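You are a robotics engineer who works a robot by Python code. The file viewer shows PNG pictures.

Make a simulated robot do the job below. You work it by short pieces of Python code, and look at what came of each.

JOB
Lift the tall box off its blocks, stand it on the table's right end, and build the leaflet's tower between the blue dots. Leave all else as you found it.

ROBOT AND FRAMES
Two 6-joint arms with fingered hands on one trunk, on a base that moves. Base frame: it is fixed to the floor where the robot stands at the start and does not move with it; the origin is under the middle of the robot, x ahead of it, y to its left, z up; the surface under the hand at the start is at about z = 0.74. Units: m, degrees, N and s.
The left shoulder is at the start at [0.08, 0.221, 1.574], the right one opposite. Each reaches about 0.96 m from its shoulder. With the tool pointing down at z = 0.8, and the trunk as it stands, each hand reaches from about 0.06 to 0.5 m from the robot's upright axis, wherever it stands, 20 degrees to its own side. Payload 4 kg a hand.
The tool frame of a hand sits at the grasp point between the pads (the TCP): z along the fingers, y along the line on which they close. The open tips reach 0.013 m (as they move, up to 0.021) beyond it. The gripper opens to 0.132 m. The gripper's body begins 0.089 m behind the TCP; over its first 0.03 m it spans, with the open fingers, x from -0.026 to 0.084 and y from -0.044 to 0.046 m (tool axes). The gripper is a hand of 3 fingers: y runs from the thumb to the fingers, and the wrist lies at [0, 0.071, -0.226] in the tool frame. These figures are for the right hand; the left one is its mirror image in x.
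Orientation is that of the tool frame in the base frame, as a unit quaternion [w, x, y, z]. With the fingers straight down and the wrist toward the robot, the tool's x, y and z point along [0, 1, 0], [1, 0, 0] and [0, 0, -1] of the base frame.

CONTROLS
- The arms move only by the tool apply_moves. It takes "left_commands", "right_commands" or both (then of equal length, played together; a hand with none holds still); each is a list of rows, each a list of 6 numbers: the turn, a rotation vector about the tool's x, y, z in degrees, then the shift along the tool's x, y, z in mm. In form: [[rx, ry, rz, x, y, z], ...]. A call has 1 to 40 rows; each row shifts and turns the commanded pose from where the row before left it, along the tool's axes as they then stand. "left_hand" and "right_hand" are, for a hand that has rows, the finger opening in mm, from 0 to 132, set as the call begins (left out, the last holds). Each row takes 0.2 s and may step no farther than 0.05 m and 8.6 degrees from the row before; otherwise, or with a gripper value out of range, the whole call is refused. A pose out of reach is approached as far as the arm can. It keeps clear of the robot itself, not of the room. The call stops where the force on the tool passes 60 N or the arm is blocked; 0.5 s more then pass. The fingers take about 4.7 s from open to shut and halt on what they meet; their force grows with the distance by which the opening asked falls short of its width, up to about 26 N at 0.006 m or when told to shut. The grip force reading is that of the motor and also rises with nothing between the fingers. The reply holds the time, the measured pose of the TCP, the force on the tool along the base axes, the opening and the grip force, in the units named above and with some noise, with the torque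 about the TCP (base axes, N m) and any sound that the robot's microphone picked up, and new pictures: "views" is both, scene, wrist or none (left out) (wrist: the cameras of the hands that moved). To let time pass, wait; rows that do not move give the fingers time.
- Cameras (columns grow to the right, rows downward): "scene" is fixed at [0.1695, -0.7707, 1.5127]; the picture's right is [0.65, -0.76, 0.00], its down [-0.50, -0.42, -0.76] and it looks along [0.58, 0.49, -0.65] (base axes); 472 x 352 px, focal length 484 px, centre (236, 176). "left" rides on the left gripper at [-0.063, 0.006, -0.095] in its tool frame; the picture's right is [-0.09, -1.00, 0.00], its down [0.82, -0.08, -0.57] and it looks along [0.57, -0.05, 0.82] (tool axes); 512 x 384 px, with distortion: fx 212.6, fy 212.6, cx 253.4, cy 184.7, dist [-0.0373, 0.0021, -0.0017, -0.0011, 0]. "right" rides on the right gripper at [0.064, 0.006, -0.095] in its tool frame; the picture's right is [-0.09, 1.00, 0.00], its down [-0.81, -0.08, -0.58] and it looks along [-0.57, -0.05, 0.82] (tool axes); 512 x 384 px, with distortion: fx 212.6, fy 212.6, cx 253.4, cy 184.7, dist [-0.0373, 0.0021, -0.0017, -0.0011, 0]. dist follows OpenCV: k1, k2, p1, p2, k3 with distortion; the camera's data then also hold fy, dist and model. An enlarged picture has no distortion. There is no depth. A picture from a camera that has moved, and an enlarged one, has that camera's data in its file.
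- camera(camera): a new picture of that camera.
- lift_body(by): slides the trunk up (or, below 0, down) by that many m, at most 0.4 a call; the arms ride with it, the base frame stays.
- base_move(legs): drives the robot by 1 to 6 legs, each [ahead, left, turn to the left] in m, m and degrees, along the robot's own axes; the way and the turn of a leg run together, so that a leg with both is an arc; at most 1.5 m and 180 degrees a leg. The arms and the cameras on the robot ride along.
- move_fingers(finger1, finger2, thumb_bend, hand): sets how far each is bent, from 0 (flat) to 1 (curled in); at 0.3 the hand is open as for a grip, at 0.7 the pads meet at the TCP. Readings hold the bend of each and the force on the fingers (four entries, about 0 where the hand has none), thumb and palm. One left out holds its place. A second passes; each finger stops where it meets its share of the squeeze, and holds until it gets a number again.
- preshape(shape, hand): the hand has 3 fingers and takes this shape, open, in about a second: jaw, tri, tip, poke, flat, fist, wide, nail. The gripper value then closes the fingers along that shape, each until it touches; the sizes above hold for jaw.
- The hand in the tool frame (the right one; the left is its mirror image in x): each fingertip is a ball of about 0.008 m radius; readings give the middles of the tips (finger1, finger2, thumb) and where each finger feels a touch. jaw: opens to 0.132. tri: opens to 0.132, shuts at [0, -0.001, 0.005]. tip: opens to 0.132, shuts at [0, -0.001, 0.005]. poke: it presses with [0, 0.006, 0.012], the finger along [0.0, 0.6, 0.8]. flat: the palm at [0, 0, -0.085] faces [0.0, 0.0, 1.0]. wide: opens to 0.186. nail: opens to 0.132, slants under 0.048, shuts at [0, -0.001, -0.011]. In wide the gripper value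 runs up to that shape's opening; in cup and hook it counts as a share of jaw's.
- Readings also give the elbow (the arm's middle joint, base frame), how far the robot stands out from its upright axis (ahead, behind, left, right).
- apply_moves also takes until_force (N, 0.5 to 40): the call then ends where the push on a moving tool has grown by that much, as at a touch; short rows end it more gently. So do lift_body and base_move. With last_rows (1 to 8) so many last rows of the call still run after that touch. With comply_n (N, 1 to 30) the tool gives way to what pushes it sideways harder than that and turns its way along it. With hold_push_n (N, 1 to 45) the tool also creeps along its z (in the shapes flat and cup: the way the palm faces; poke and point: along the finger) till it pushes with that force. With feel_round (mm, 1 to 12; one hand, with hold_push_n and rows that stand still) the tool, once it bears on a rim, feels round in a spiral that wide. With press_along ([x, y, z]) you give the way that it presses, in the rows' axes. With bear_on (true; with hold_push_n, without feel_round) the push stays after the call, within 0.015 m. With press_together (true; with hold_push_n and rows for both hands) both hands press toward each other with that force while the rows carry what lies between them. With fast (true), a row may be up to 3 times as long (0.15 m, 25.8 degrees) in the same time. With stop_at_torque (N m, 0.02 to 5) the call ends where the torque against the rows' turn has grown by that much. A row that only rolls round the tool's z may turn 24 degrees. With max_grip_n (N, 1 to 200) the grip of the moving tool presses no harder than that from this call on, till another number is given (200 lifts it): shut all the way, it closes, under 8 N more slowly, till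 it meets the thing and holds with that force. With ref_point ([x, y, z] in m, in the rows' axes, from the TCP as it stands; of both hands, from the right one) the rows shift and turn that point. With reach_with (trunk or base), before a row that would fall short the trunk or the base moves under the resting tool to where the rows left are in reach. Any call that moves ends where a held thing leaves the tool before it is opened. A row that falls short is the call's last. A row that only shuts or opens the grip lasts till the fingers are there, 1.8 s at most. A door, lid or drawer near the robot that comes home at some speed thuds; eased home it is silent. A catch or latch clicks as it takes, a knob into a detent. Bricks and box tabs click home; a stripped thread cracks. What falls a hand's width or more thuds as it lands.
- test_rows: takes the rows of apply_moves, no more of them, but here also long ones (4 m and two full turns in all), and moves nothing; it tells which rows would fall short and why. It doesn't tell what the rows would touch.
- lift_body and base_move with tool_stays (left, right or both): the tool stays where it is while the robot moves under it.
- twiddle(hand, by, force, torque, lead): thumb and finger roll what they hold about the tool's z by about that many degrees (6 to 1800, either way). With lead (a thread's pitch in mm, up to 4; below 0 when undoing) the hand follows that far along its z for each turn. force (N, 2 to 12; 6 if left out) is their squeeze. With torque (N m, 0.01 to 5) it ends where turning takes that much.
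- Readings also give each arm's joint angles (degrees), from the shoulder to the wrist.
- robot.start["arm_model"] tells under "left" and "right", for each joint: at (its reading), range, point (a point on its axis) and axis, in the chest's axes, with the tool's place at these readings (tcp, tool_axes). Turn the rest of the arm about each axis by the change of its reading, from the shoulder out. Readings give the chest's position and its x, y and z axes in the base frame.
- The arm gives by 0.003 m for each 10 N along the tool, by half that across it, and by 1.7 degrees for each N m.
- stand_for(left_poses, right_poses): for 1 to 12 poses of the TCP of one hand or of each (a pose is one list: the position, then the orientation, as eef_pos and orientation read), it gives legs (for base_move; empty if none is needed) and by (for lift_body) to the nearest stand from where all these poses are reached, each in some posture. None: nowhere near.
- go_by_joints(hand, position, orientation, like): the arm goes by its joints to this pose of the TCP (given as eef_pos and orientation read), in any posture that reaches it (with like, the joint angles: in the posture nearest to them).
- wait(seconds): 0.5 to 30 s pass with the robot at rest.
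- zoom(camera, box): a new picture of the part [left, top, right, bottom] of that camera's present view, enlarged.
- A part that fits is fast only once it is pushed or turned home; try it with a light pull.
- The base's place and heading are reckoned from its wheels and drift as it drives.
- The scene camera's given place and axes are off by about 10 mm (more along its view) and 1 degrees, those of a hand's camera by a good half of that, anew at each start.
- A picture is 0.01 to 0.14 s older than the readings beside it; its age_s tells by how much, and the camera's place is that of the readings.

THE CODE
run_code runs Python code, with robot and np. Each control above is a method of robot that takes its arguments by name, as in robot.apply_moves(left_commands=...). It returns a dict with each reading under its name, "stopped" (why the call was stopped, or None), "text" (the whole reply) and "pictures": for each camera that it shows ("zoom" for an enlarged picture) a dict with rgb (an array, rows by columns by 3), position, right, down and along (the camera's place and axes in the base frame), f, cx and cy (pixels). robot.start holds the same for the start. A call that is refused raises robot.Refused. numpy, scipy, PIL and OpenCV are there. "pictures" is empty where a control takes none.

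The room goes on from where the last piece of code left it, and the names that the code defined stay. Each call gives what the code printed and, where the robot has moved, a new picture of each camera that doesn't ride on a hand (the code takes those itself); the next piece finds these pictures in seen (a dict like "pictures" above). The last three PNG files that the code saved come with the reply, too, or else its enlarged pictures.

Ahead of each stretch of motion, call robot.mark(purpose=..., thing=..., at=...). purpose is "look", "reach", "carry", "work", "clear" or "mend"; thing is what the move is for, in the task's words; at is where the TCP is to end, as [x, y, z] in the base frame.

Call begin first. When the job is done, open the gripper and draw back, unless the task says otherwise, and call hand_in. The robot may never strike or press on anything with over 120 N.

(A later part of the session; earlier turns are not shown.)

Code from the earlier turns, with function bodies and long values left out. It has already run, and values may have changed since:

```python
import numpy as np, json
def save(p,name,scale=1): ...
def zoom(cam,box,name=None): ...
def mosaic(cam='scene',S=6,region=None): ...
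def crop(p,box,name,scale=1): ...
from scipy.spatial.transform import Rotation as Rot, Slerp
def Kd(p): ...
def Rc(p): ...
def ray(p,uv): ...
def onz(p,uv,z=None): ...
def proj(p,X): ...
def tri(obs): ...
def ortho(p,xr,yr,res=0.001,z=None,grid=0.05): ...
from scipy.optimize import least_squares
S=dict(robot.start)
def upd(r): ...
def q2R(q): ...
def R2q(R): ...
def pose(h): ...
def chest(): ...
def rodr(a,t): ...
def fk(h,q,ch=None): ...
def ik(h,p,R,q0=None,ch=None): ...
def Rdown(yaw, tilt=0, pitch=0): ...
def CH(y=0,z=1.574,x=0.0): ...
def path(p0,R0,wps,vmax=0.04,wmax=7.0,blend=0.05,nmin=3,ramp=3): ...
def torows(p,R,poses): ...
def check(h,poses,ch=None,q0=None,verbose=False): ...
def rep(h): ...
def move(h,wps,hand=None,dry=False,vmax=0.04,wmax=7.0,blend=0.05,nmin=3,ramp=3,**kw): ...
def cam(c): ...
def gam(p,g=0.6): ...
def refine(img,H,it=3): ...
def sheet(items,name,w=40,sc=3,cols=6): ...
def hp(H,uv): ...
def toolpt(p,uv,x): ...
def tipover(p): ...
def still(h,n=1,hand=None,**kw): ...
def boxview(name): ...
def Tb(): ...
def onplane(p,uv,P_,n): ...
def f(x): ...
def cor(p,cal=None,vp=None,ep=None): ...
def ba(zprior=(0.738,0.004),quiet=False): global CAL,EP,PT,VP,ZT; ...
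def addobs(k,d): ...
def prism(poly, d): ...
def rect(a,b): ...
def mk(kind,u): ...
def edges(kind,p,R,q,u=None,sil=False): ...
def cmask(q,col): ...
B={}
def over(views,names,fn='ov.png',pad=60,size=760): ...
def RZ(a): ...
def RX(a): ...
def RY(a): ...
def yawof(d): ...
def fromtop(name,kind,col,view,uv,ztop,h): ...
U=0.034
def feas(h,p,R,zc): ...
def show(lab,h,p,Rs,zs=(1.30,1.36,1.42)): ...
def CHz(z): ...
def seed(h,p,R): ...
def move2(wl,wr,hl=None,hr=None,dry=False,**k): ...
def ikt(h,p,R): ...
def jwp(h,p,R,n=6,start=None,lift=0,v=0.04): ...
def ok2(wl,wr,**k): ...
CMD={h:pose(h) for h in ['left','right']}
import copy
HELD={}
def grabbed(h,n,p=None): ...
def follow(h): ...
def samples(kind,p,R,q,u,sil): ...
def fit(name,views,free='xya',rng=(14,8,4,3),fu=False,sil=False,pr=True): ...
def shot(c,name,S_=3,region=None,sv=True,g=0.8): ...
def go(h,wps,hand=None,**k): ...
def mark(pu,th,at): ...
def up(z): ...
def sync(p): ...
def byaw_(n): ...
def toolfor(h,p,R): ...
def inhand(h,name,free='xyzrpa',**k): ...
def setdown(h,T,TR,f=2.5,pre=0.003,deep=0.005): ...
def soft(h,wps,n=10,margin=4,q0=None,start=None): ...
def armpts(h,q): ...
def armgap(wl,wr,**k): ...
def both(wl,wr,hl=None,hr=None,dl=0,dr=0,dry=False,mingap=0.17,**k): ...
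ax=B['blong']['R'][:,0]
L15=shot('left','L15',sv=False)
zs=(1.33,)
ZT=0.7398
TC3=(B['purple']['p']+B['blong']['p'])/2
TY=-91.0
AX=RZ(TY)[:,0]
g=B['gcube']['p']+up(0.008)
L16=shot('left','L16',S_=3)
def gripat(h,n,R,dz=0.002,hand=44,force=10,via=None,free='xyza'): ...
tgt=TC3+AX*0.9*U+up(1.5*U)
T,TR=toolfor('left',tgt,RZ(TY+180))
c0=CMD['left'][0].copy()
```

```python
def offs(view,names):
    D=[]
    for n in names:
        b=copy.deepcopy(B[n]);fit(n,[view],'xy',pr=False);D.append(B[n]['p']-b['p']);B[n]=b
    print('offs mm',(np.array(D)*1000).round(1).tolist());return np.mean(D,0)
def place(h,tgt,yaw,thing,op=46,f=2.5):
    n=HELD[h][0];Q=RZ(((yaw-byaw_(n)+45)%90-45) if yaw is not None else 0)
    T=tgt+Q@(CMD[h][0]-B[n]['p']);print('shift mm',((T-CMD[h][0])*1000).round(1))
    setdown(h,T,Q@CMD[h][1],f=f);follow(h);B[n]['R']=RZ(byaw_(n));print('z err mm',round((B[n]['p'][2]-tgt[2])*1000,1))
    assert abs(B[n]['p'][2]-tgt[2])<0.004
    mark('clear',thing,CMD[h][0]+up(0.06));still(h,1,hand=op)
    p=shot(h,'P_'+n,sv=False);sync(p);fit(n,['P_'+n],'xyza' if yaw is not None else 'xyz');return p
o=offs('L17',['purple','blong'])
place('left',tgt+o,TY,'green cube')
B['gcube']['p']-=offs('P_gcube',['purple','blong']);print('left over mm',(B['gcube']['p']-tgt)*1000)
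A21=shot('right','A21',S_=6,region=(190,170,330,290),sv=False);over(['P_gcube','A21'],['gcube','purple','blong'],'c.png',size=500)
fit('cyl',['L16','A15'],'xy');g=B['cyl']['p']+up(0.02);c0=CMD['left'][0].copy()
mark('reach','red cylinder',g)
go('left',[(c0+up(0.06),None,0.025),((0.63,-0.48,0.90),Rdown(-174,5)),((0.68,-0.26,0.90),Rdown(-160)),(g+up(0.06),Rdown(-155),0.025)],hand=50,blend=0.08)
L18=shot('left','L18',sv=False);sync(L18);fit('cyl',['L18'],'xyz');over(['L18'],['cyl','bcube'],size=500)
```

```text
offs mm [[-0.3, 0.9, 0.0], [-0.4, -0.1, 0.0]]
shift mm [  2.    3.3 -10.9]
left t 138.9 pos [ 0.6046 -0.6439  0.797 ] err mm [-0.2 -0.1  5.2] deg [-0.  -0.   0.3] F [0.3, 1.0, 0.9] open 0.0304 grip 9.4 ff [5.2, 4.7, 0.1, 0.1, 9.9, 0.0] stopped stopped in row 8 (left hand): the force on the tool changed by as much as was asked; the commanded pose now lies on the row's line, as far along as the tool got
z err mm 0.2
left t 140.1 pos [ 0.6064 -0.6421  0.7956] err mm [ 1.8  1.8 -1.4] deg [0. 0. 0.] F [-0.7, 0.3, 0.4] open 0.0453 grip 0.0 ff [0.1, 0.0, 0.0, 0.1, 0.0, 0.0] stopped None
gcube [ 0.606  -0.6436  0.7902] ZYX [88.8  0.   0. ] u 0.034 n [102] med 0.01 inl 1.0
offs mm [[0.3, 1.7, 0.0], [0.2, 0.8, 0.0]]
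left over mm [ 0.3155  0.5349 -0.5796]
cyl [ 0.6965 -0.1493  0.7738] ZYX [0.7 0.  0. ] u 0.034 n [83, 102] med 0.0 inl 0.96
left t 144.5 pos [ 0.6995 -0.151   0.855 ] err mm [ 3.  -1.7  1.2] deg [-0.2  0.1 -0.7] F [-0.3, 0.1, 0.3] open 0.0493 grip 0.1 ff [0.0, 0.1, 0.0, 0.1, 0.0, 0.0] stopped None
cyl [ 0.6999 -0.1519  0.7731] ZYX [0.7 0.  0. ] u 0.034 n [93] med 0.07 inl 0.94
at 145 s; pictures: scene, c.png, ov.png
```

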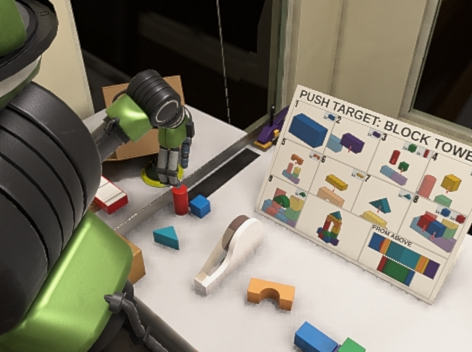

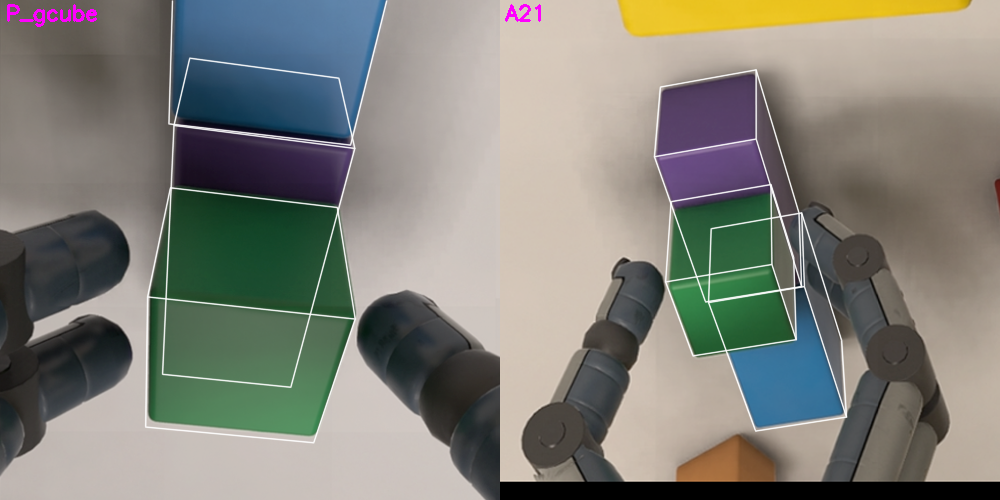

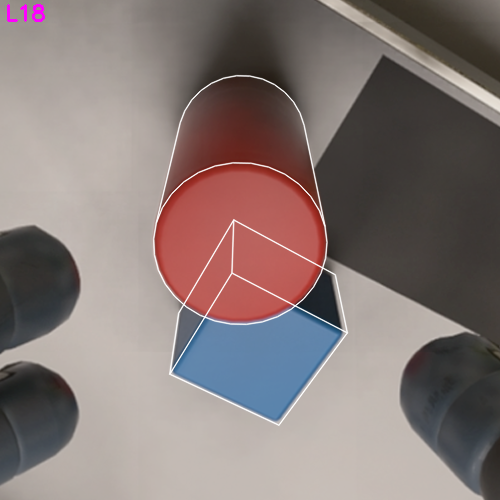

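```python
B['gcube']['p'][2]=ZT+1.5*U
R=Rdown(-155);B['cyl']['p']-=R[:,1]*0.0016;B['cyl']['p'][2]=ZT+U
gripat('left','cyl',R,dz=0.014,free='xyz');over(['G_cyl'],['cyl'],'d.png',size=400)
assert 0.024<S['left_opening']<0.036
tgt=TC3-AX*0.9*U+up(2*U);TR=Rdown(-181);T=tgt-TR@HELD['left'][1];c0=CMD['left'][0].copy()
mark('carry','red cylinder',T)
go('left',[(c0+[-0.002,0.002,0.045],None,0.02),((0.68,-0.19,0.925),Rdown(-158),0.03),((0.625,-0.46,0.935),Rdown(-175)),(T+up(0.06),TR),(T+up(0.012),TR,0.018)],blend=0.05)
L19=inhand('left','L19','xyzrp');over(['L19'],['cyl','gcube','blong'],size=700)
A22=shot('right','A22',S_=6,region=(190,170,330,290),sv=False);M6=shot('scene','M6',S_=6,region=(260,230,430,352),sv=False)
b=copy.deepcopy(B['cyl']);fit('cyl',['L19','A22','M6'],'xyzrp');over(['A22','M6'],['cyl','gcube','blong'],'c.png',size=600)
```

```text
left t 146.3 pos [ 0.7015 -0.1513  0.7916] err mm [ 0.2 -0.1 -0.7] deg [ 0.3 -0.3  0.2] F [0.0, 1.1, 0.0] open 0.0446 grip 0.1 ff [0.1, 0.0, 0.1, 0.0, 0.1, 0.1] stopped None
left t 148.4 pos [ 0.7014 -0.1515  0.7914] err mm [ 0.1 -0.3 -0.9] deg [ 0.3 -0.3  0.2] F [0.6, -0.1, 0.0] open 0.0285 grip 8.1 ff [3.4, 2.7, 0.0, 0.1, 6.0, 0.1] stopped None
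[[-0.0116, 0.022, 0.005], [0.0125, 0.0187, 0.0052], [0.0, -0.0234, 0.004]] [[-0.0106, 0.0159, 0.0052], [0.0075, 0.0127, 0.005], [-0.0014, -0.0161, 0.0042]]
in hand [-0.2  0.1 17.6] [179.7  -0.3 -65.5]
cyl [ 0.7009 -0.1502  0.7737] ZYX [0.7 0.  0. ] u 0.034 n [82] med 0.47 inl 0.9
in hand [-0.4  0.2 18.1] [179.7  -0.3 -65.5]
left t 153.2 pos [ 0.6069 -0.5865  0.8403] err mm [ 0.3 -1.8  2.4] deg [-0.4  0.2  0.2] F [0.1, -0.1, -0.8] open 0.0282 grip 9.9 ff [5.1, 3.9, 0.0, 0.1, 9.0, 0.1] stopped None
cyl [ 0.6073 -0.5854  0.8228] ZYX [-25.3  -0.   -0.1] u 0.034 n [72] med 0.17 inl 0.96
in hand [-1.   0.1 17.7] [-179.6    0.1  -65.5]
cyl [ 0.6069 -0.5842  0.8244] ZYX [-25.3  -0.7  -0.9] u 0.034 n [64, 41, 53] med 0.6 inl 0.75
at 153 s; pictures: scene, d.png, ov.png, c.png
```

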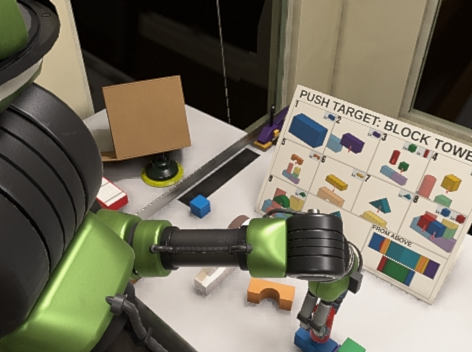

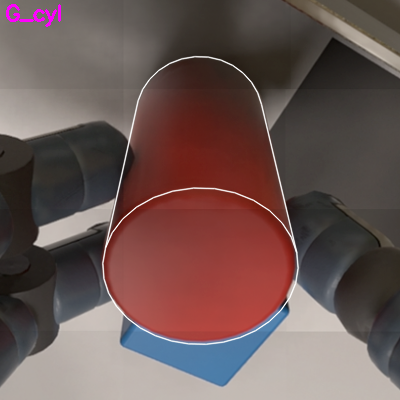

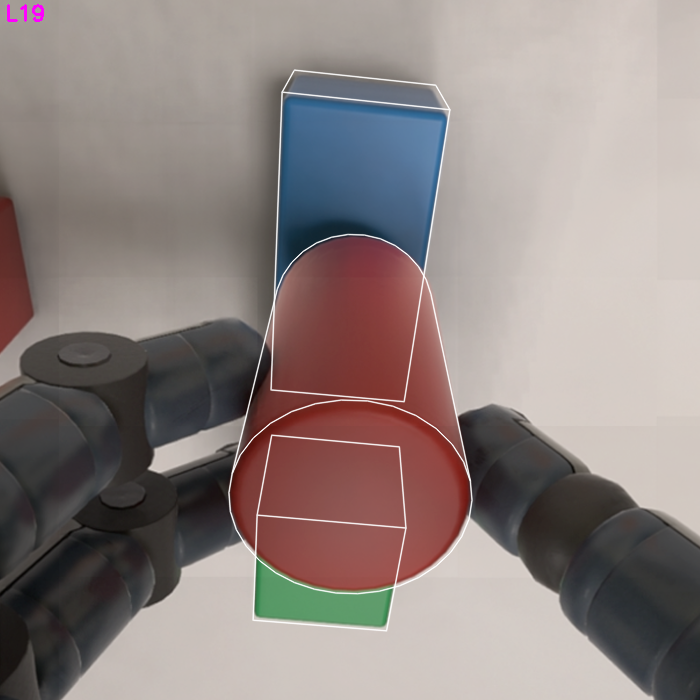

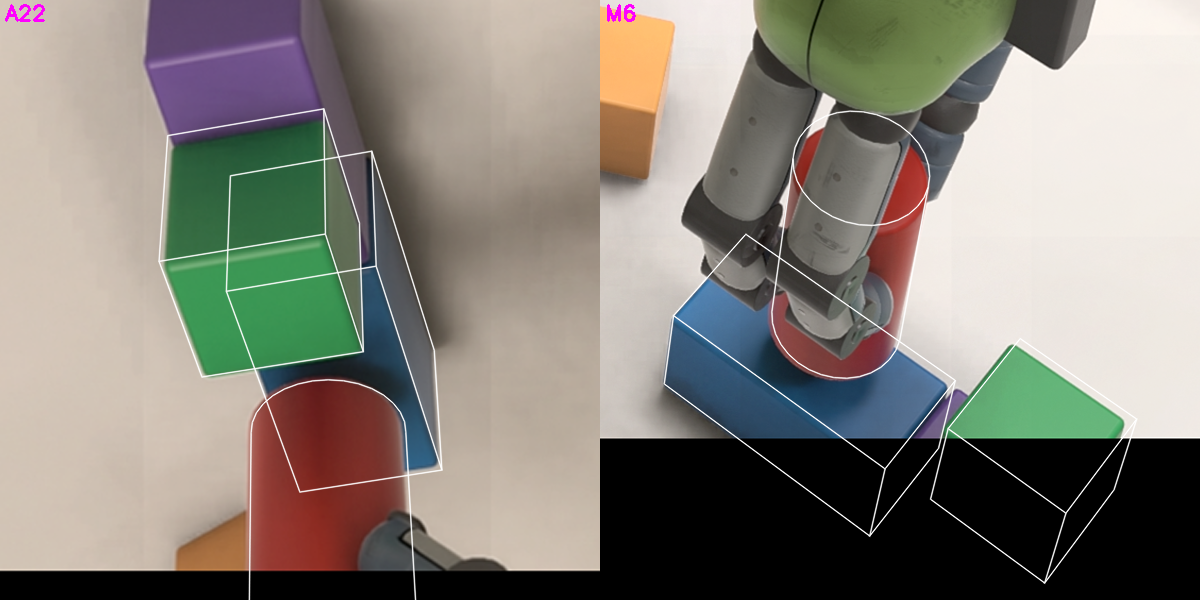

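```python
B['cyl']=b;o=offs('L19',['blong'])
place('left',tgt+o,None,'red cylinder',op=50)
B['cyl']['p']-=offs('P_cyl',['blong']);print('left over mm',(B['cyl']['p']-tgt)*1000)
over(['P_cyl'],['cyl','gcube','blong'],'c.png',size=500)
g=B['ycube']['p']+up(0.008);c0=CMD['left'][0].copy()
mark('reach','yellow cube',g)
go('left',[(c0+up(0.06),None,0.02),((0.50,-0.46,0.895),Rdown(-173,6)),((0.375,-0.33,0.87),Rdown(-165,10)),(g+up(0.05),Rdown(-165,10),0.025)],hand=48,blend=0.04)
L20=shot('left','L20',sv=False);sync(L20);fit('ycube',['L20'],'xyza',rng=(24,14,8,4,3));over(['L20'],['ycube'],size=500)
```

```text
offs mm [[0.0, -0.9, 0.0]]
shift mm [ -0.8   0.3 -15. ]
left t 155.2 pos [ 0.6072 -0.5849  0.8253] err mm [0.5 1.1 4.8] deg [ 0. -0. -0.] F [-0.1, 0.4, 1.3] open 0.0285 grip 9.8 ff [5.5, 4.1, 0.0, 0.1, 9.2, 0.1] stopped stopped in row 8 (left hand): the force on the tool changed by as much as was asked; the commanded pose now lies on the row's line, as far along as the tool got
z err mm -0.2
left t 156.4 pos [ 0.6072 -0.5849  0.8252] err mm [ 0.   0.  -0.1] deg [-0.  -0.2  0. ] F [-0.6, -0.2, 0.3] open 0.0499 grip 0.2 ff [0.0, 0.0, 0.0, 0.0, 0.0, 0.0] stopped None
cyl [ 0.6086 -0.5852  0.8067] ZYX [-25.3   0.    0. ] u 0.034 n [99] med 0.47 inl 0.96
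offs mm [[1.0, -0.6, 0.0]]
left over mm [ 1.1709 -0.2903 -1.1358]
left t 160.3 pos [ 0.3582 -0.3102  0.817 ] err mm [-1.9  1.9  2.2] deg [ 0.4 -0.  -0.1] F [0.4, -0.1, 0.0] open 0.0494 grip 0.0 ff [0.1, 0.1, 0.0, 0.1, 0.0, 0.0] stopped None
ycube [ 0.3628 -0.3151  0.7558] ZYX [-74.8   0.    0. ] u 0.034 n [115] med 0.2 inl 1.0
at 160 s; pictures: scene, c.png, ov.png
```

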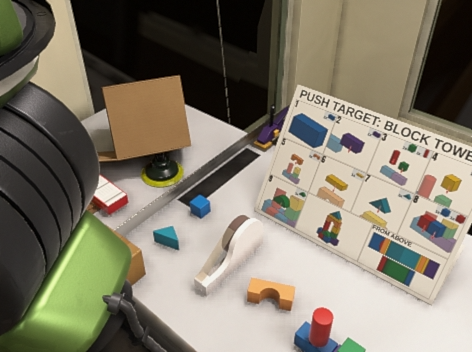

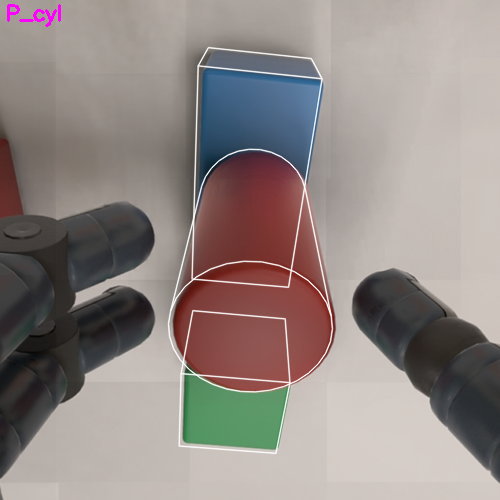

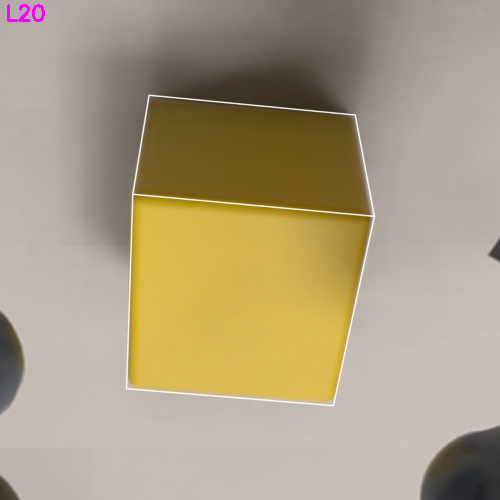

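```python
B['cyl']['p'][2]=ZT+2*U
A23=shot('right','A23',S_=6,region=(190,170,330,330),sv=False);M7=shot('scene','M7',S_=6,sv=False)
gripat('left','ycube',Rdown(byaw_('ycube')-90,10),dz=0.003)
assert 0.028<S['left_opening']<0.036
tgt=TC3+AX*0.9*U+up(2.5*U);tgt[:2]=(tgt[:2]+B['gcube']['p'][:2])/2;T,TR=toolfor('left',tgt,RZ(TY));c0=CMD['left'][0].copy();print(T,yawof(TR[:,1]))
mark('carry','yellow cube',T)
go('left',[(c0+[0.003,-0.003,0.05],None,0.02),((0.48,-0.52,0.89),Rdown(-175,10)),(T+up(0.065),TR),(T+up(0.012),TR,0.018)],blend=0.05)
L21=inhand('left','L21','xyza');over(['L21'],['ycube','cyl','gcube'],size=600)
A24=shot('right','A24',S_=6,region=(190,170,330,330),sv=False);over(['A24'],['ycube','gcube','cyl','purple'],'c.png',size=600)
offs('L21',['cyl','gcube']);offs('A24',['ycube','gcube','purple']);offs('A23',['cyl','gcube','purple','blong']);offs('M7',['cyl','gcube','blong'])
```

```text
left t 162.2 pos [ 0.3628 -0.3152  0.7645] err mm [ 0.3 -0.9  1.2] deg [-0.3  0.   0.2] F [-0.5, 0.6, -0.2] open 0.0445 grip 0.1 ff [0.1, 0.0, 0.1, 0.0, 0.1, 0.0] stopped None
left t 163.7 pos [ 0.363  -0.3152  0.7641] err mm [ 0.5 -0.9  0.8] deg [-0.3  0.   0.2] F [0.0, 0.2, -0.5] open 0.0304 grip 10.5 ff [4.0, 5.1, 0.0, 0.0, 9.2, 0.0] stopped None
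[[-0.0128, 0.0236, 0.0051], [0.0116, 0.0221, 0.0063], [-0.0002, -0.023, 0.004]] [[-0.0126, 0.0179, 0.0053], [0.0108, 0.0168, 0.0051], [0.0006, -0.0173, 0.0039]]
in hand [-1.7  0.2  8.1] [-179.9  -10.3    0.2]
ycube [ 0.3633 -0.3143  0.7575] ZYX [-72.3   0.    0. ] u 0.034 n [115] med 0.41 inl 0.96
in hand [-1.7 -0.   5.8] [-179.5  -10.3   -2.3]
[ 0.6054 -0.6458  0.8308] 176.7658154829267
left t 168.0 pos [ 0.604  -0.6466  0.8433] err mm [-1.4 -0.8  0.5] deg [ 0.2  0.2 -0. ] F [0.1, 0.0, -0.6] open 0.0304 grip 9.9 ff [3.9, 5.2, 0.0, 0.0, 9.1, 0.0] stopped None
ycube [ 0.6036 -0.6467  0.8364] ZYX [-91.1   0.2  -0.2] u 0.034 n [112] med 0.24 inl 0.93
in hand [-1.8 -0.2  5.6] [-179.5  -10.3   -2.3]
offs mm [[0.0, -0.5, 0.0], [0.2, -0.6, 0.0]]
offs mm [[-0.5, 0.2, 0.0], [0.0, 2.3, 0.0], [0.0, 0.5, 0.0]]
offs mm [[-0.1, -0.1, 0.0], [-0.2, 1.5, 0.0], [0.2, 0.6, 0.0], [0.3, -0.8, 0.0]]
offs mm [[-1.6, 1.0, 0.0], [-1.8, 1.4, 0.0], [-1.3, 0.2, 0.0]]
at 168 s; pictures: scene, ov.png, c.png
```

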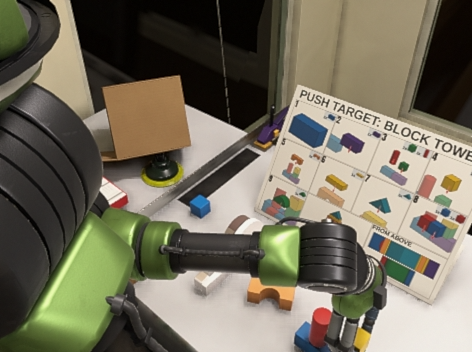

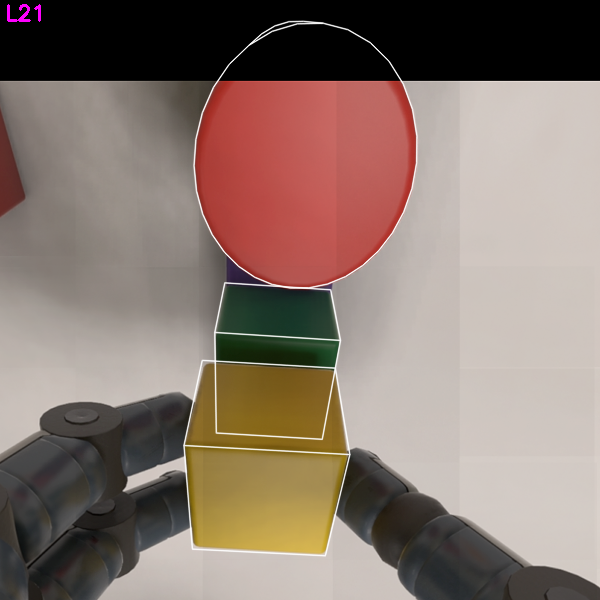

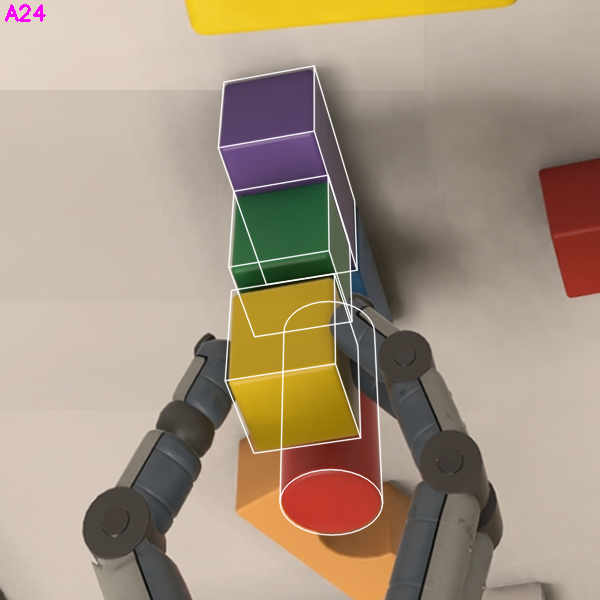

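```python
place('left',tgt+[0,0.0002,0],TY,'yellow cube')
B['ycube']['p']-=offs('P_ycube',['cyl']);print('left over mm',(B['ycube']['p']-tgt)*1000);B['ycube']['p'][2]=ZT+2.5*U
A25=shot('right','A25',S_=6,region=(190,170,330,330),sv=False);over(['P_ycube','A25'],['ycube','gcube','cyl','purple'],'c.png',size=500)
fit('arch',['M7','A23','MR0','A1'],'xya')
Ra=Rdown(byaw_('arch'),25);ga=B['arch']['p']+up(0.001)-Ra[:,2]*0.0045;c0=CMD['left'][0].copy()
w0=(c0+up(0.065),CMD['left'][1],0.025)
wa=[w0]+soft('left',[((0.64,-0.59,0.95),Rdown(-120)),((0.68,-0.55,0.95),Rdown(-50)),((0.68,-0.50,0.94),Rdown(30)),((0.65,-0.465,0.90),Rdown(100,15))],start=w0[:2])+[(ga+up(0.06),Ra,0.025)]
for w in wa:print(w[0],w[1][:,2])
move('left',wa,dry=True,blend=0.05,wmax=8.4,ramp=2)
_,Q=check('left',path(*CMD['left'],wa,blend=0.05,wmax=8.4,ramp=2));ar=armpts('right',S['right_joint angles']);print(min(np.linalg.norm(armpts('left',q)[:,None]-ar[None],axis=-1).min() for q in Q))
```

```text
shift mm [  1.9   1.8 -11.6]
left t 169.9 pos [ 0.6056 -0.6452  0.8311] err mm [0.3 0.6 5.5] deg [-0.   0.  -0.1] F [0.4, -0.6, 1.0] open 0.0307 grip 10.2 ff [4.3, 5.7, 0.0, 0.0, 10.1, 0.0] stopped stopped in row 7 (left hand): the force on the tool changed by as much as was asked; the commanded pose now lies on the row's line, as far along as the tool got
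z err mm 0.5
left t 171.1 pos [ 0.6059 -0.6454  0.831 ] err mm [ 0.3 -0.2 -0.1] deg [ 0.1 -0.1  0. ] F [0.7, 0.3, 0.1] open 0.046 grip 0.2 ff [0.0, 0.1, 0.1, 0.1, 0.1, 0.0] stopped None
ycube [ 0.6058 -0.6448  0.8248] ZYX [-90.9   0.    0. ] u 0.034 n [98] med 0.03 inl 0.98
offs mm [[-0.6, 0.1, 0.0]]
left over mm [ 0.7949  0.1909 -0.0381]
arch [ 0.6374 -0.4569  0.7568] ZYX [115.5   0.   90. ] u 0.034 n [177, 94, 240, 187] med 0.48 inl 0.81
[ 0.6054 -0.6454  0.8954] [-0.0134 -0.1744 -0.9846]
[ 0.6196 -0.6227  0.9178] [ 0.016  -0.1061 -0.9942]
[ 0.6343 -0.6004  0.9376] [ 0.0114 -0.0277 -0.9996]
[ 0.6538 -0.5765  0.9493] [-0.0585 -0.0207 -0.9981]
[ 0.6681 -0.5606  0.9497] [-0.175  -0.135  -0.9753]
[ 0.6767 -0.5444  0.9482] [-0.362  -0.3927 -0.8454]
[ 0.68   -0.5267  0.9453] [-0.401  -0.8398 -0.3659]
[ 0.6784 -0.5093  0.9401] [ 0.1469 -0.1823 -0.9722]
[ 0.6707 -0.4903  0.9278] [-0.0732  0.0203 -0.9971]
[ 0.6602 -0.4769  0.9136] [-0.1785  0.0061 -0.9839]
[ 0.65  -0.465  0.9  ] [-0.2549 -0.0449 -0.9659]
[ 0.6392 -0.4561  0.8219] [-0.3813 -0.1822 -0.9063]
48 rows; worst 22.7 [ -59.   27.    0.   24.  -40. -115. -120.] [-27.  66.   0.  78.  52. -67. 153.] maxstep [ 4.  8.  0. 15.  8.  6. 16.]
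left hand would fall short: row 18, 23, 24, 25, 26, 27, 28, 29, 30, 31, 32, 33, 34, 35, 36, 39, 40 (row 18: joint 5 at its end (1 is at the shoulder); short by 0.004 m and 6.0 degrees; another posture of the arm reaches the last pose; with reach_with the robot looks for a place from which the rows are in reach)
left fingertips at the last pose, as now bent (base frame): [[0.684, -0.455, 0.909], [0.662, -0.446, 0.911], [0.651, -0.509, 0.914]]
0.23001662281730892
at 171 s; pictures: scene, c.png
```

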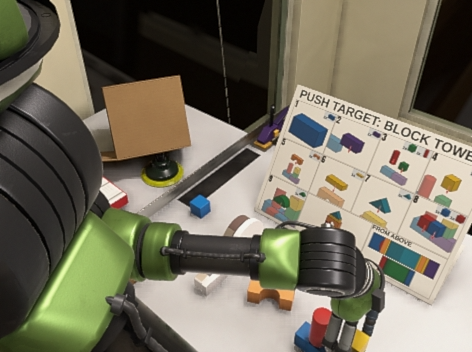

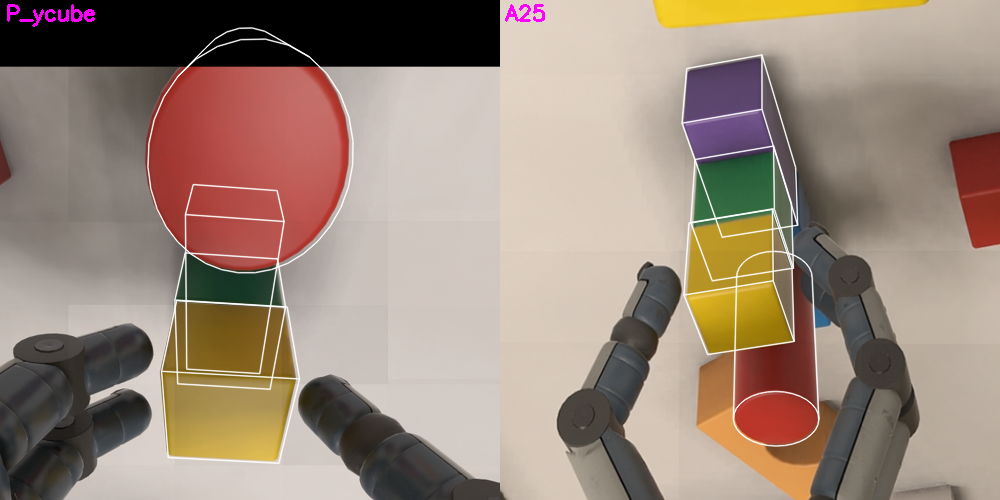

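```python
def turnwp(h,start,pts,R1,n=10,j6mid=-110):
    p0,R0=start;p1=np.array(pts[-1],float);q0,_=ikt(h,p0,R0);q1,e=ikt(h,p1,R1);print(q0.round(0),q1.round(0),e)
    from scipy.interpolate import CubicSpline
    cs=CubicSpline(np.linspace(0,1,len(pts)+1),np.vstack([p0]+list(pts)));out=[];x=q0[[0,1,3]]
    for s in np.arange(1,n)/n:
        q=q0+s*(q1-q0);q[5]=max(q[5]+(j6mid-(q0[5]+q1[5])/2)*np.sin(np.pi*s),-111)
        def f(x):
            qq=q.copy();qq[[0,1,3]]=x;return (fk(h,qq)[0]-cs(s))*1000
        x=least_squares(f,x,bounds=([-105,-64,15],[105,120,143])).x;q[[0,1,3]]=x;a,b,_=fk(h,q);out.append((a,Rot.from_matrix(b).as_matrix()))
    return out+[(p1,R1)]
def lowest(h,wps,**k):
    _,Q=check(h,path(*CMD[h],wps,**k));o='right' if h=='left' else 'left';ar=armpts(o,S[o+'_joint angles'])
    print('gap',min(np.linalg.norm(armpts(h,q)[:,None]-ar[None],axis=-1).min() for q in Q),'elbow z',min(fk(h,q)[2][2,2] for q in Q),'wrist z',min(fk(h,q)[2][4,2] for q in Q))
wa=[w0]+turnwp('left',w0[:2],[(0.69,-0.56,0.95),(0.642,-0.46,0.88)],Rdown(112,22))+[(ga+up(0.06),Ra,0.025)]
for w in wa:print(w[0],w[1][:,2],w[0]+w[1]@[-0.085,0,-0.09])
move('left',wa,dry=True,blend=0.05,wmax=8.4,ramp=2);lowest('left',wa)
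```

```text
[ -58.   40.    0.   65.  -28.  -75. -121.] [-31.  29.   0.  79.  39. -84. 155.] 3.36995969005343e-13
[ 0.6054 -0.6454  0.8954] [-0.0134 -0.1744 -0.9846] [ 0.6113 -0.5462  0.9691]
[ 0.6329 -0.6295  0.9163] [-0.0478 -0.4654 -0.8838] [ 0.5954 -0.5212  0.9631]
[ 0.6551 -0.613   0.9322] [ 0.0742 -0.6436 -0.7618] [ 0.5754 -0.5257  0.9688]
[ 0.6721 -0.5959  0.9431] [ 0.2642 -0.6805 -0.6835] [ 0.5665 -0.5467  0.9849]
[ 0.6837 -0.5783  0.949 ] [ 0.4448 -0.5994 -0.6654] [ 0.5734 -0.5719  1.0049]
[ 0.69 -0.56  0.95] [ 0.5669 -0.4388 -0.6972] [ 0.5951 -0.5927  1.0225]
[ 0.691  -0.5412  0.946 ] [ 0.5988 -0.2383 -0.7646] [ 0.6292 -0.6021  1.0342]
[ 0.6867 -0.5217  0.937 ] [ 0.5145 -0.0436 -0.8564] [ 0.6721 -0.5933  1.0369]
[ 0.6771 -0.5017  0.923 ] [ 0.2999  0.0824 -0.9504] [ 0.7167 -0.5594  1.0251]
[ 0.6622 -0.4812  0.904 ] [-0.018   0.0641 -0.9978] [ 0.7481 -0.4976  0.9916]
[ 0.642 -0.46   0.88 ] [-0.3473 -0.1403 -0.9272] [ 0.7463 -0.4178  0.9316]
[ 0.6392 -0.4561  0.8219] [-0.3813 -0.1822 -0.9063] [ 0.743  -0.4065  0.8675]
44 rows; worst 0.0 [ -58.   27.    0.   57.  -29. -110. -120.] [-30.  40.   0.  84.  41. -67. 154.] maxstep [1. 1. 0. 3. 2. 3. 9.]
every row is in reach
left fingertips at the last pose, as now bent (base frame): [[0.645, -0.43, 0.868], [0.623, -0.436, 0.875], [0.654, -0.493, 0.873]]
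gap 0.23237791299327074 elbow z 1.0121738593305925 wrist z 1.026272828715813
at 171 s; pictures: scene
```

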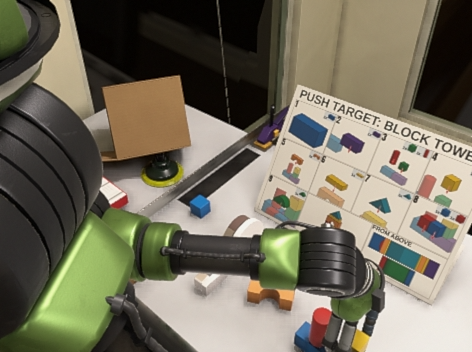

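```python
mark('reach','orange arch',ga)
go('left',wa,hand=104,blend=0.04,wmax=10,ramp=2,fast=True)
L22=shot('left','L22');sync(L22);fit('arch',['L22'],'xyza',rng=(24,14,8,4,3));over(['L22'],['arch','cyl','ycube','blong','rcube'],size=700)
```

```text
left t 179.2 pos [ 0.6396 -0.4548  0.8216] err mm [ 0.4  1.3 -0.3] deg [-0.  -0.1 -0.1] F [-0.4, 0.5, -0.8] open 0.103 grip 0.1 ff [0.1, 0.0, 0.0, 0.0, 0.0, 0.0] stopped None
arch [ 0.6367 -0.4576  0.7596] ZYX [115.6   0.   90. ] u 0.034 n [178] med 0.19 inl 0.86
at 179 s; pictures: scene, L22.png, ov.png
```

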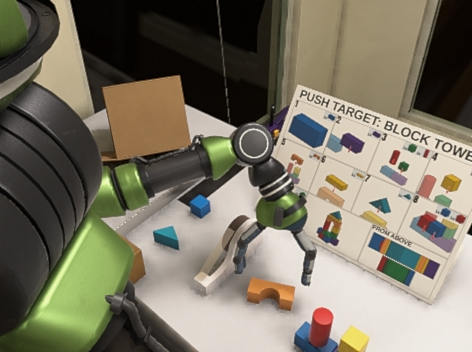

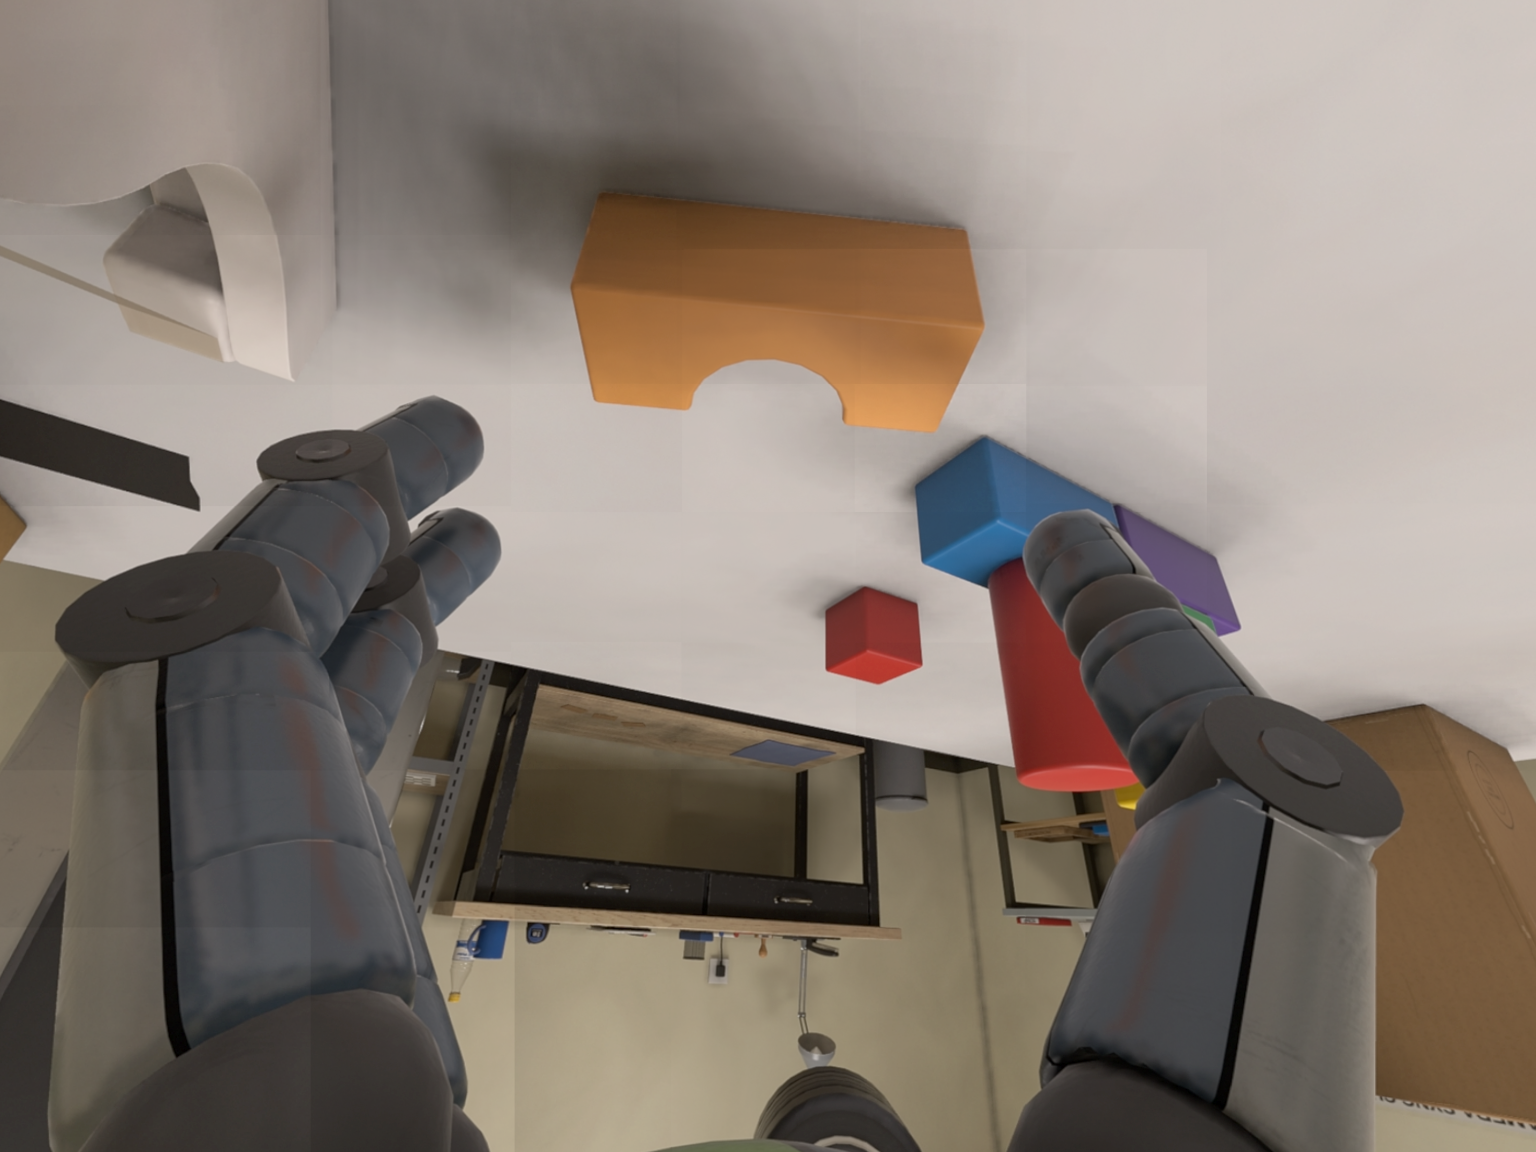

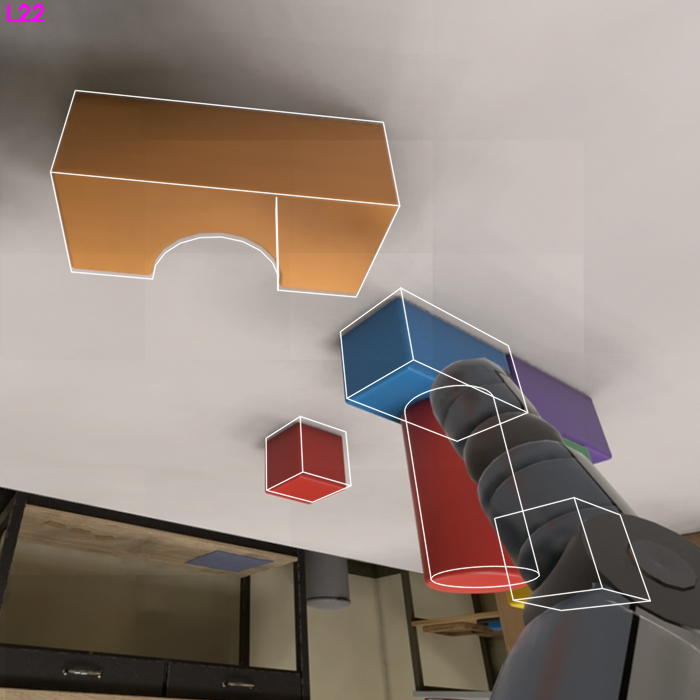

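```python
gripat('left','arch',Rdown(byaw_('arch'),25),dz=0.0005,hand=96,force=12);over(['G_arch'],['arch'],size=500)
assert 0.078<S['left_opening']<0.09
tgt=TC3+up(3.5*U)+[0.0006,0.0002,0];T,TR=toolfor('left',tgt,RZ(TY+180));c0=CMD['left'][0].copy();print(T,TR)
wa=[(c0+up(0.05),None,0.02),((0.635,-0.48,0.89),Rdown(108,-5)),((0.615,-0.57,0.925),Rdown(94,-50)),(T+up(0.05),TR),(T+up(0.012),TR,0.015)]
move('left',wa,dry=True,blend=0.04);lowest('left',wa)
print(ikt('left',T-up(0.005),TR),ikt('left',T-TR[:,2]*0.06,TR))
```

```text
left t 181.1 pos [ 0.6376 -0.4573  0.7638] err mm [-0.8 -0.5 -0.4] deg [-0.2  0.3  0.2] F [-1.1, 0.3, 0.8] open 0.0969 grip 0.0 ff [0.1, 0.0, 0.1, 0.1, 0.0, 0.0] stopped None
left t 182.5 pos [ 0.6377 -0.4573  0.7636] err mm [-0.7 -0.5 -0.6] deg [-0.2  0.3  0.2] F [-0.1, 0.2, 0.0] open 0.0812 grip 12.2 ff [5.7, 5.4, 0.0, 0.1, 11.1, 0.0] stopped None
[[-0.0123, 0.0499, 0.0047], [0.0116, 0.0499, 0.0045], [-0.0005, -0.0482, 0.0044]] [[-0.0127, 0.045, 0.0058], [0.0124, 0.045, 0.0058], [-0.0002, -0.041, 0.004]]
in hand [-0.8  0.1  4. ] [-115.4    0.1   90.2]
arch [ 0.636  -0.4571  0.7591] ZYX [115.4   0.   90. ] u 0.034 n [168] med 0.32 inl 0.83
in hand [-0.1  1.   4.6] [-115.4    0.2   90.3]
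[ 0.6022 -0.6155  0.8607] [[-0.4284  0.0173  0.9034]
 [ 0.0015  0.9998 -0.0185]
 [-0.9036 -0.0065 -0.4283]]
22 rows; worst 0.0 [-69.  17.   0.  63. -46. -78. 142.] [-30.  27.   0.  97.  43. -33. 156.] maxstep [3. 1. 0. 7. 8. 7. 4.]
every row is in reach
left fingertips at the last pose, as now bent (base frame): [[0.612, -0.565, 0.881], [0.602, -0.565, 0.86], [0.604, -0.663, 0.872]]
gap 0.17120025236885184 elbow z 0.9815017819195415 wrist z 0.9689068144791704
(array([-68.5695,  17.7906,   0.    ,  73.2796, -49.238 , -31.3798, 160.4906]), 1.5995015905350029e-13) (array([-74.6136,  14.5897,   0.    ,  82.9169, -48.4756, -40.1526, 158.9966]), 4.3022222551087004e-13)
at 183 s; pictures: scene, ov.png
```

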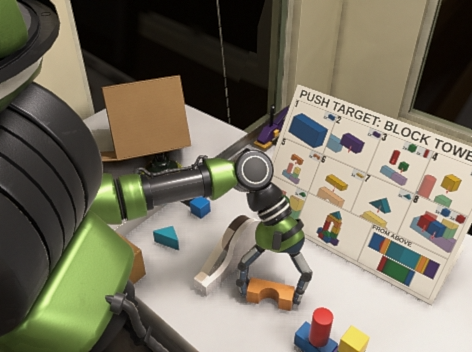

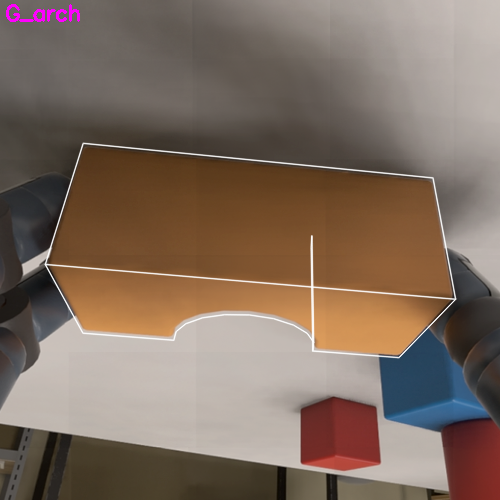

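```python
mark('reach','orange arch',CMD['left'][0]+B['arch']['R'][:,2]*0.0032)
still('left',1,hand=93)
R=Rdown(byaw_('arch'),30);g=B['arch']['p']+B['arch']['R'][:,2]*0.003-R[:,2]*0.0045
go('left',[(g,R,0.003)],nmin=2,ramp=1)
still('left',1,hand=0,max_grip_n=12);print(S['left_fingertips'],S['left_touch']);grabbed('left','arch');inhand('left','G_arch','xyza');over(['G_arch'],['arch'],size=500)
n_,a_,b_=HELD['left'];print('tips in arch frame',((np.array(S['left_fingertips'])-a_)@b_*1000).round(1))
```

```text
left t 183.5 pos [ 0.6378 -0.4573  0.7637] err mm [-0.3 -0.1  0.3] deg [0. 0. 0.] F [-0.9, 0.4, -0.4] open 0.0932 grip 0.2 ff [0.0, 0.0, 0.1, 0.1, 0.1, 0.0] stopped None
left t 184.5 pos [ 0.6409 -0.4546  0.7633] err mm [0.2 0.2 0.3] deg [ 0.  -0.3 -0.1] F [0.5, -0.7, 1.1] open 0.0934 grip 0.1 ff [0.1, 0.0, 0.1, 0.0, 0.0, 0.1] stopped None
left t 185.7 pos [ 0.6407 -0.4546  0.763 ] err mm [ 0.   0.2 -0. ] deg [ 0.1 -0.2 -0.1] F [0.4, 0.2, 0.5] open 0.0795 grip 12.1 ff [5.6, 5.9, 0.0, 0.1, 11.5, 0.0] stopped None
[[-0.012, 0.0502, 0.0046], [0.0118, 0.0502, 0.005], [0.0004, -0.048, 0.0039]] [[-0.012, 0.0441, 0.0045], [0.0111, 0.0436, 0.005], [-0.0001, -0.0419, 0.0044]]
in hand [ 2.7 -0.2  6. ] [-119.8   -0.1   89.9]
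arch [ 0.6353 -0.4559  0.7587] ZYX [115.5   0.   90. ] u 0.034 n [174] med 0.46 inl 0.86
in hand [2.3 0.7 6.1] [-119.8   -0.1   89.9]
tips in arch frame [[ 49.5  -5.8  13.2]
 [ 49.5   5.7  -7.6]
 [-48.7   0.9   2.6]]
at 186 s; pictures: scene, ov.png
```

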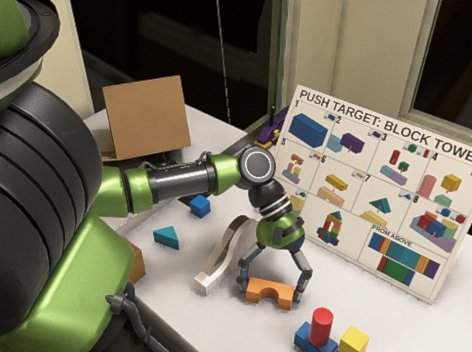

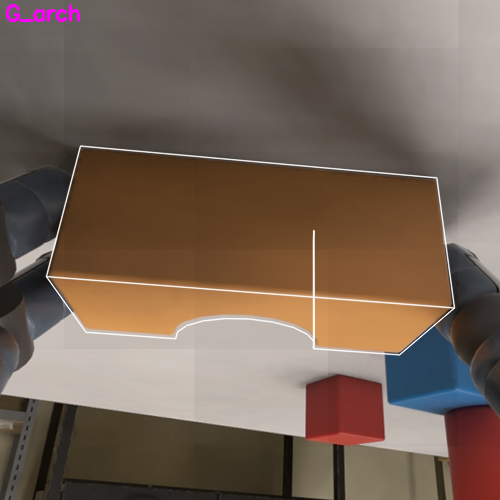

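```python
T,TR=toolfor('left',tgt,RZ(TY+180));c0=CMD['left'][0].copy()
wa=[(c0+up(0.05),None,0.02),((0.635,-0.48,0.89),Rdown(108,0)),((0.615,-0.57,0.925),Rdown(94,-45)),(T+up(0.05),TR),(T+up(0.013),TR,0.015)]
mark('carry','orange arch',T)
go('left',wa,blend=0.04)
L23=inhand('left','L23','xyzrpa');over(['L23'],['arch','ycube','cyl','gcube'],size=700)
A26=shot('right','A26',S_=6,region=(190,170,330,330),sv=False);M8=shot('scene','M8',S_=6,region=(260,200,430,352),sv=False);over(['A26','M8'],['arch','ycube','cyl'],'c.png',size=600)
offs('L23',['cyl','ycube','gcube','blong','purple']);offs('A26',['arch','ycube']);offs('M8',['arch','ycube','cyl'])
```

```text
left t 190.6 pos [ 0.602  -0.6149  0.8781] err mm [-0.3  0.4  1.3] deg [-0.3  0.  -0.2] F [0.3, 0.1, -0.4] open 0.0794 grip 11.8 ff [6.1, 6.2, 0.0, 0.0, 12.3, 0.0] stopped None
arch [ 0.6065 -0.6137  0.8726] ZYX [88.8  0.4 -0.7] u 0.034 n [183] med 0.25 inl 0.98
in hand [2.3 1.2 6. ] [-120.5   -0.2   89.8]
offs mm [[-1.6, 2.2, 0.0], [-2.2, 3.5, 0.0], [-1.9, 3.4, 0.0], [-2.1, 0.8, 0.0], [-2.0, 2.0, 0.0]]
offs mm [[2.3, -0.5, 0.0], [0.0, 2.2, 0.0]]
offs mm [[1.5, -1.5, 0.0], [2.2, 1.2, 0.0], [-3.5, 0.8, 0.0]]
at 191 s; pictures: scene, ov.png, c.png
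```

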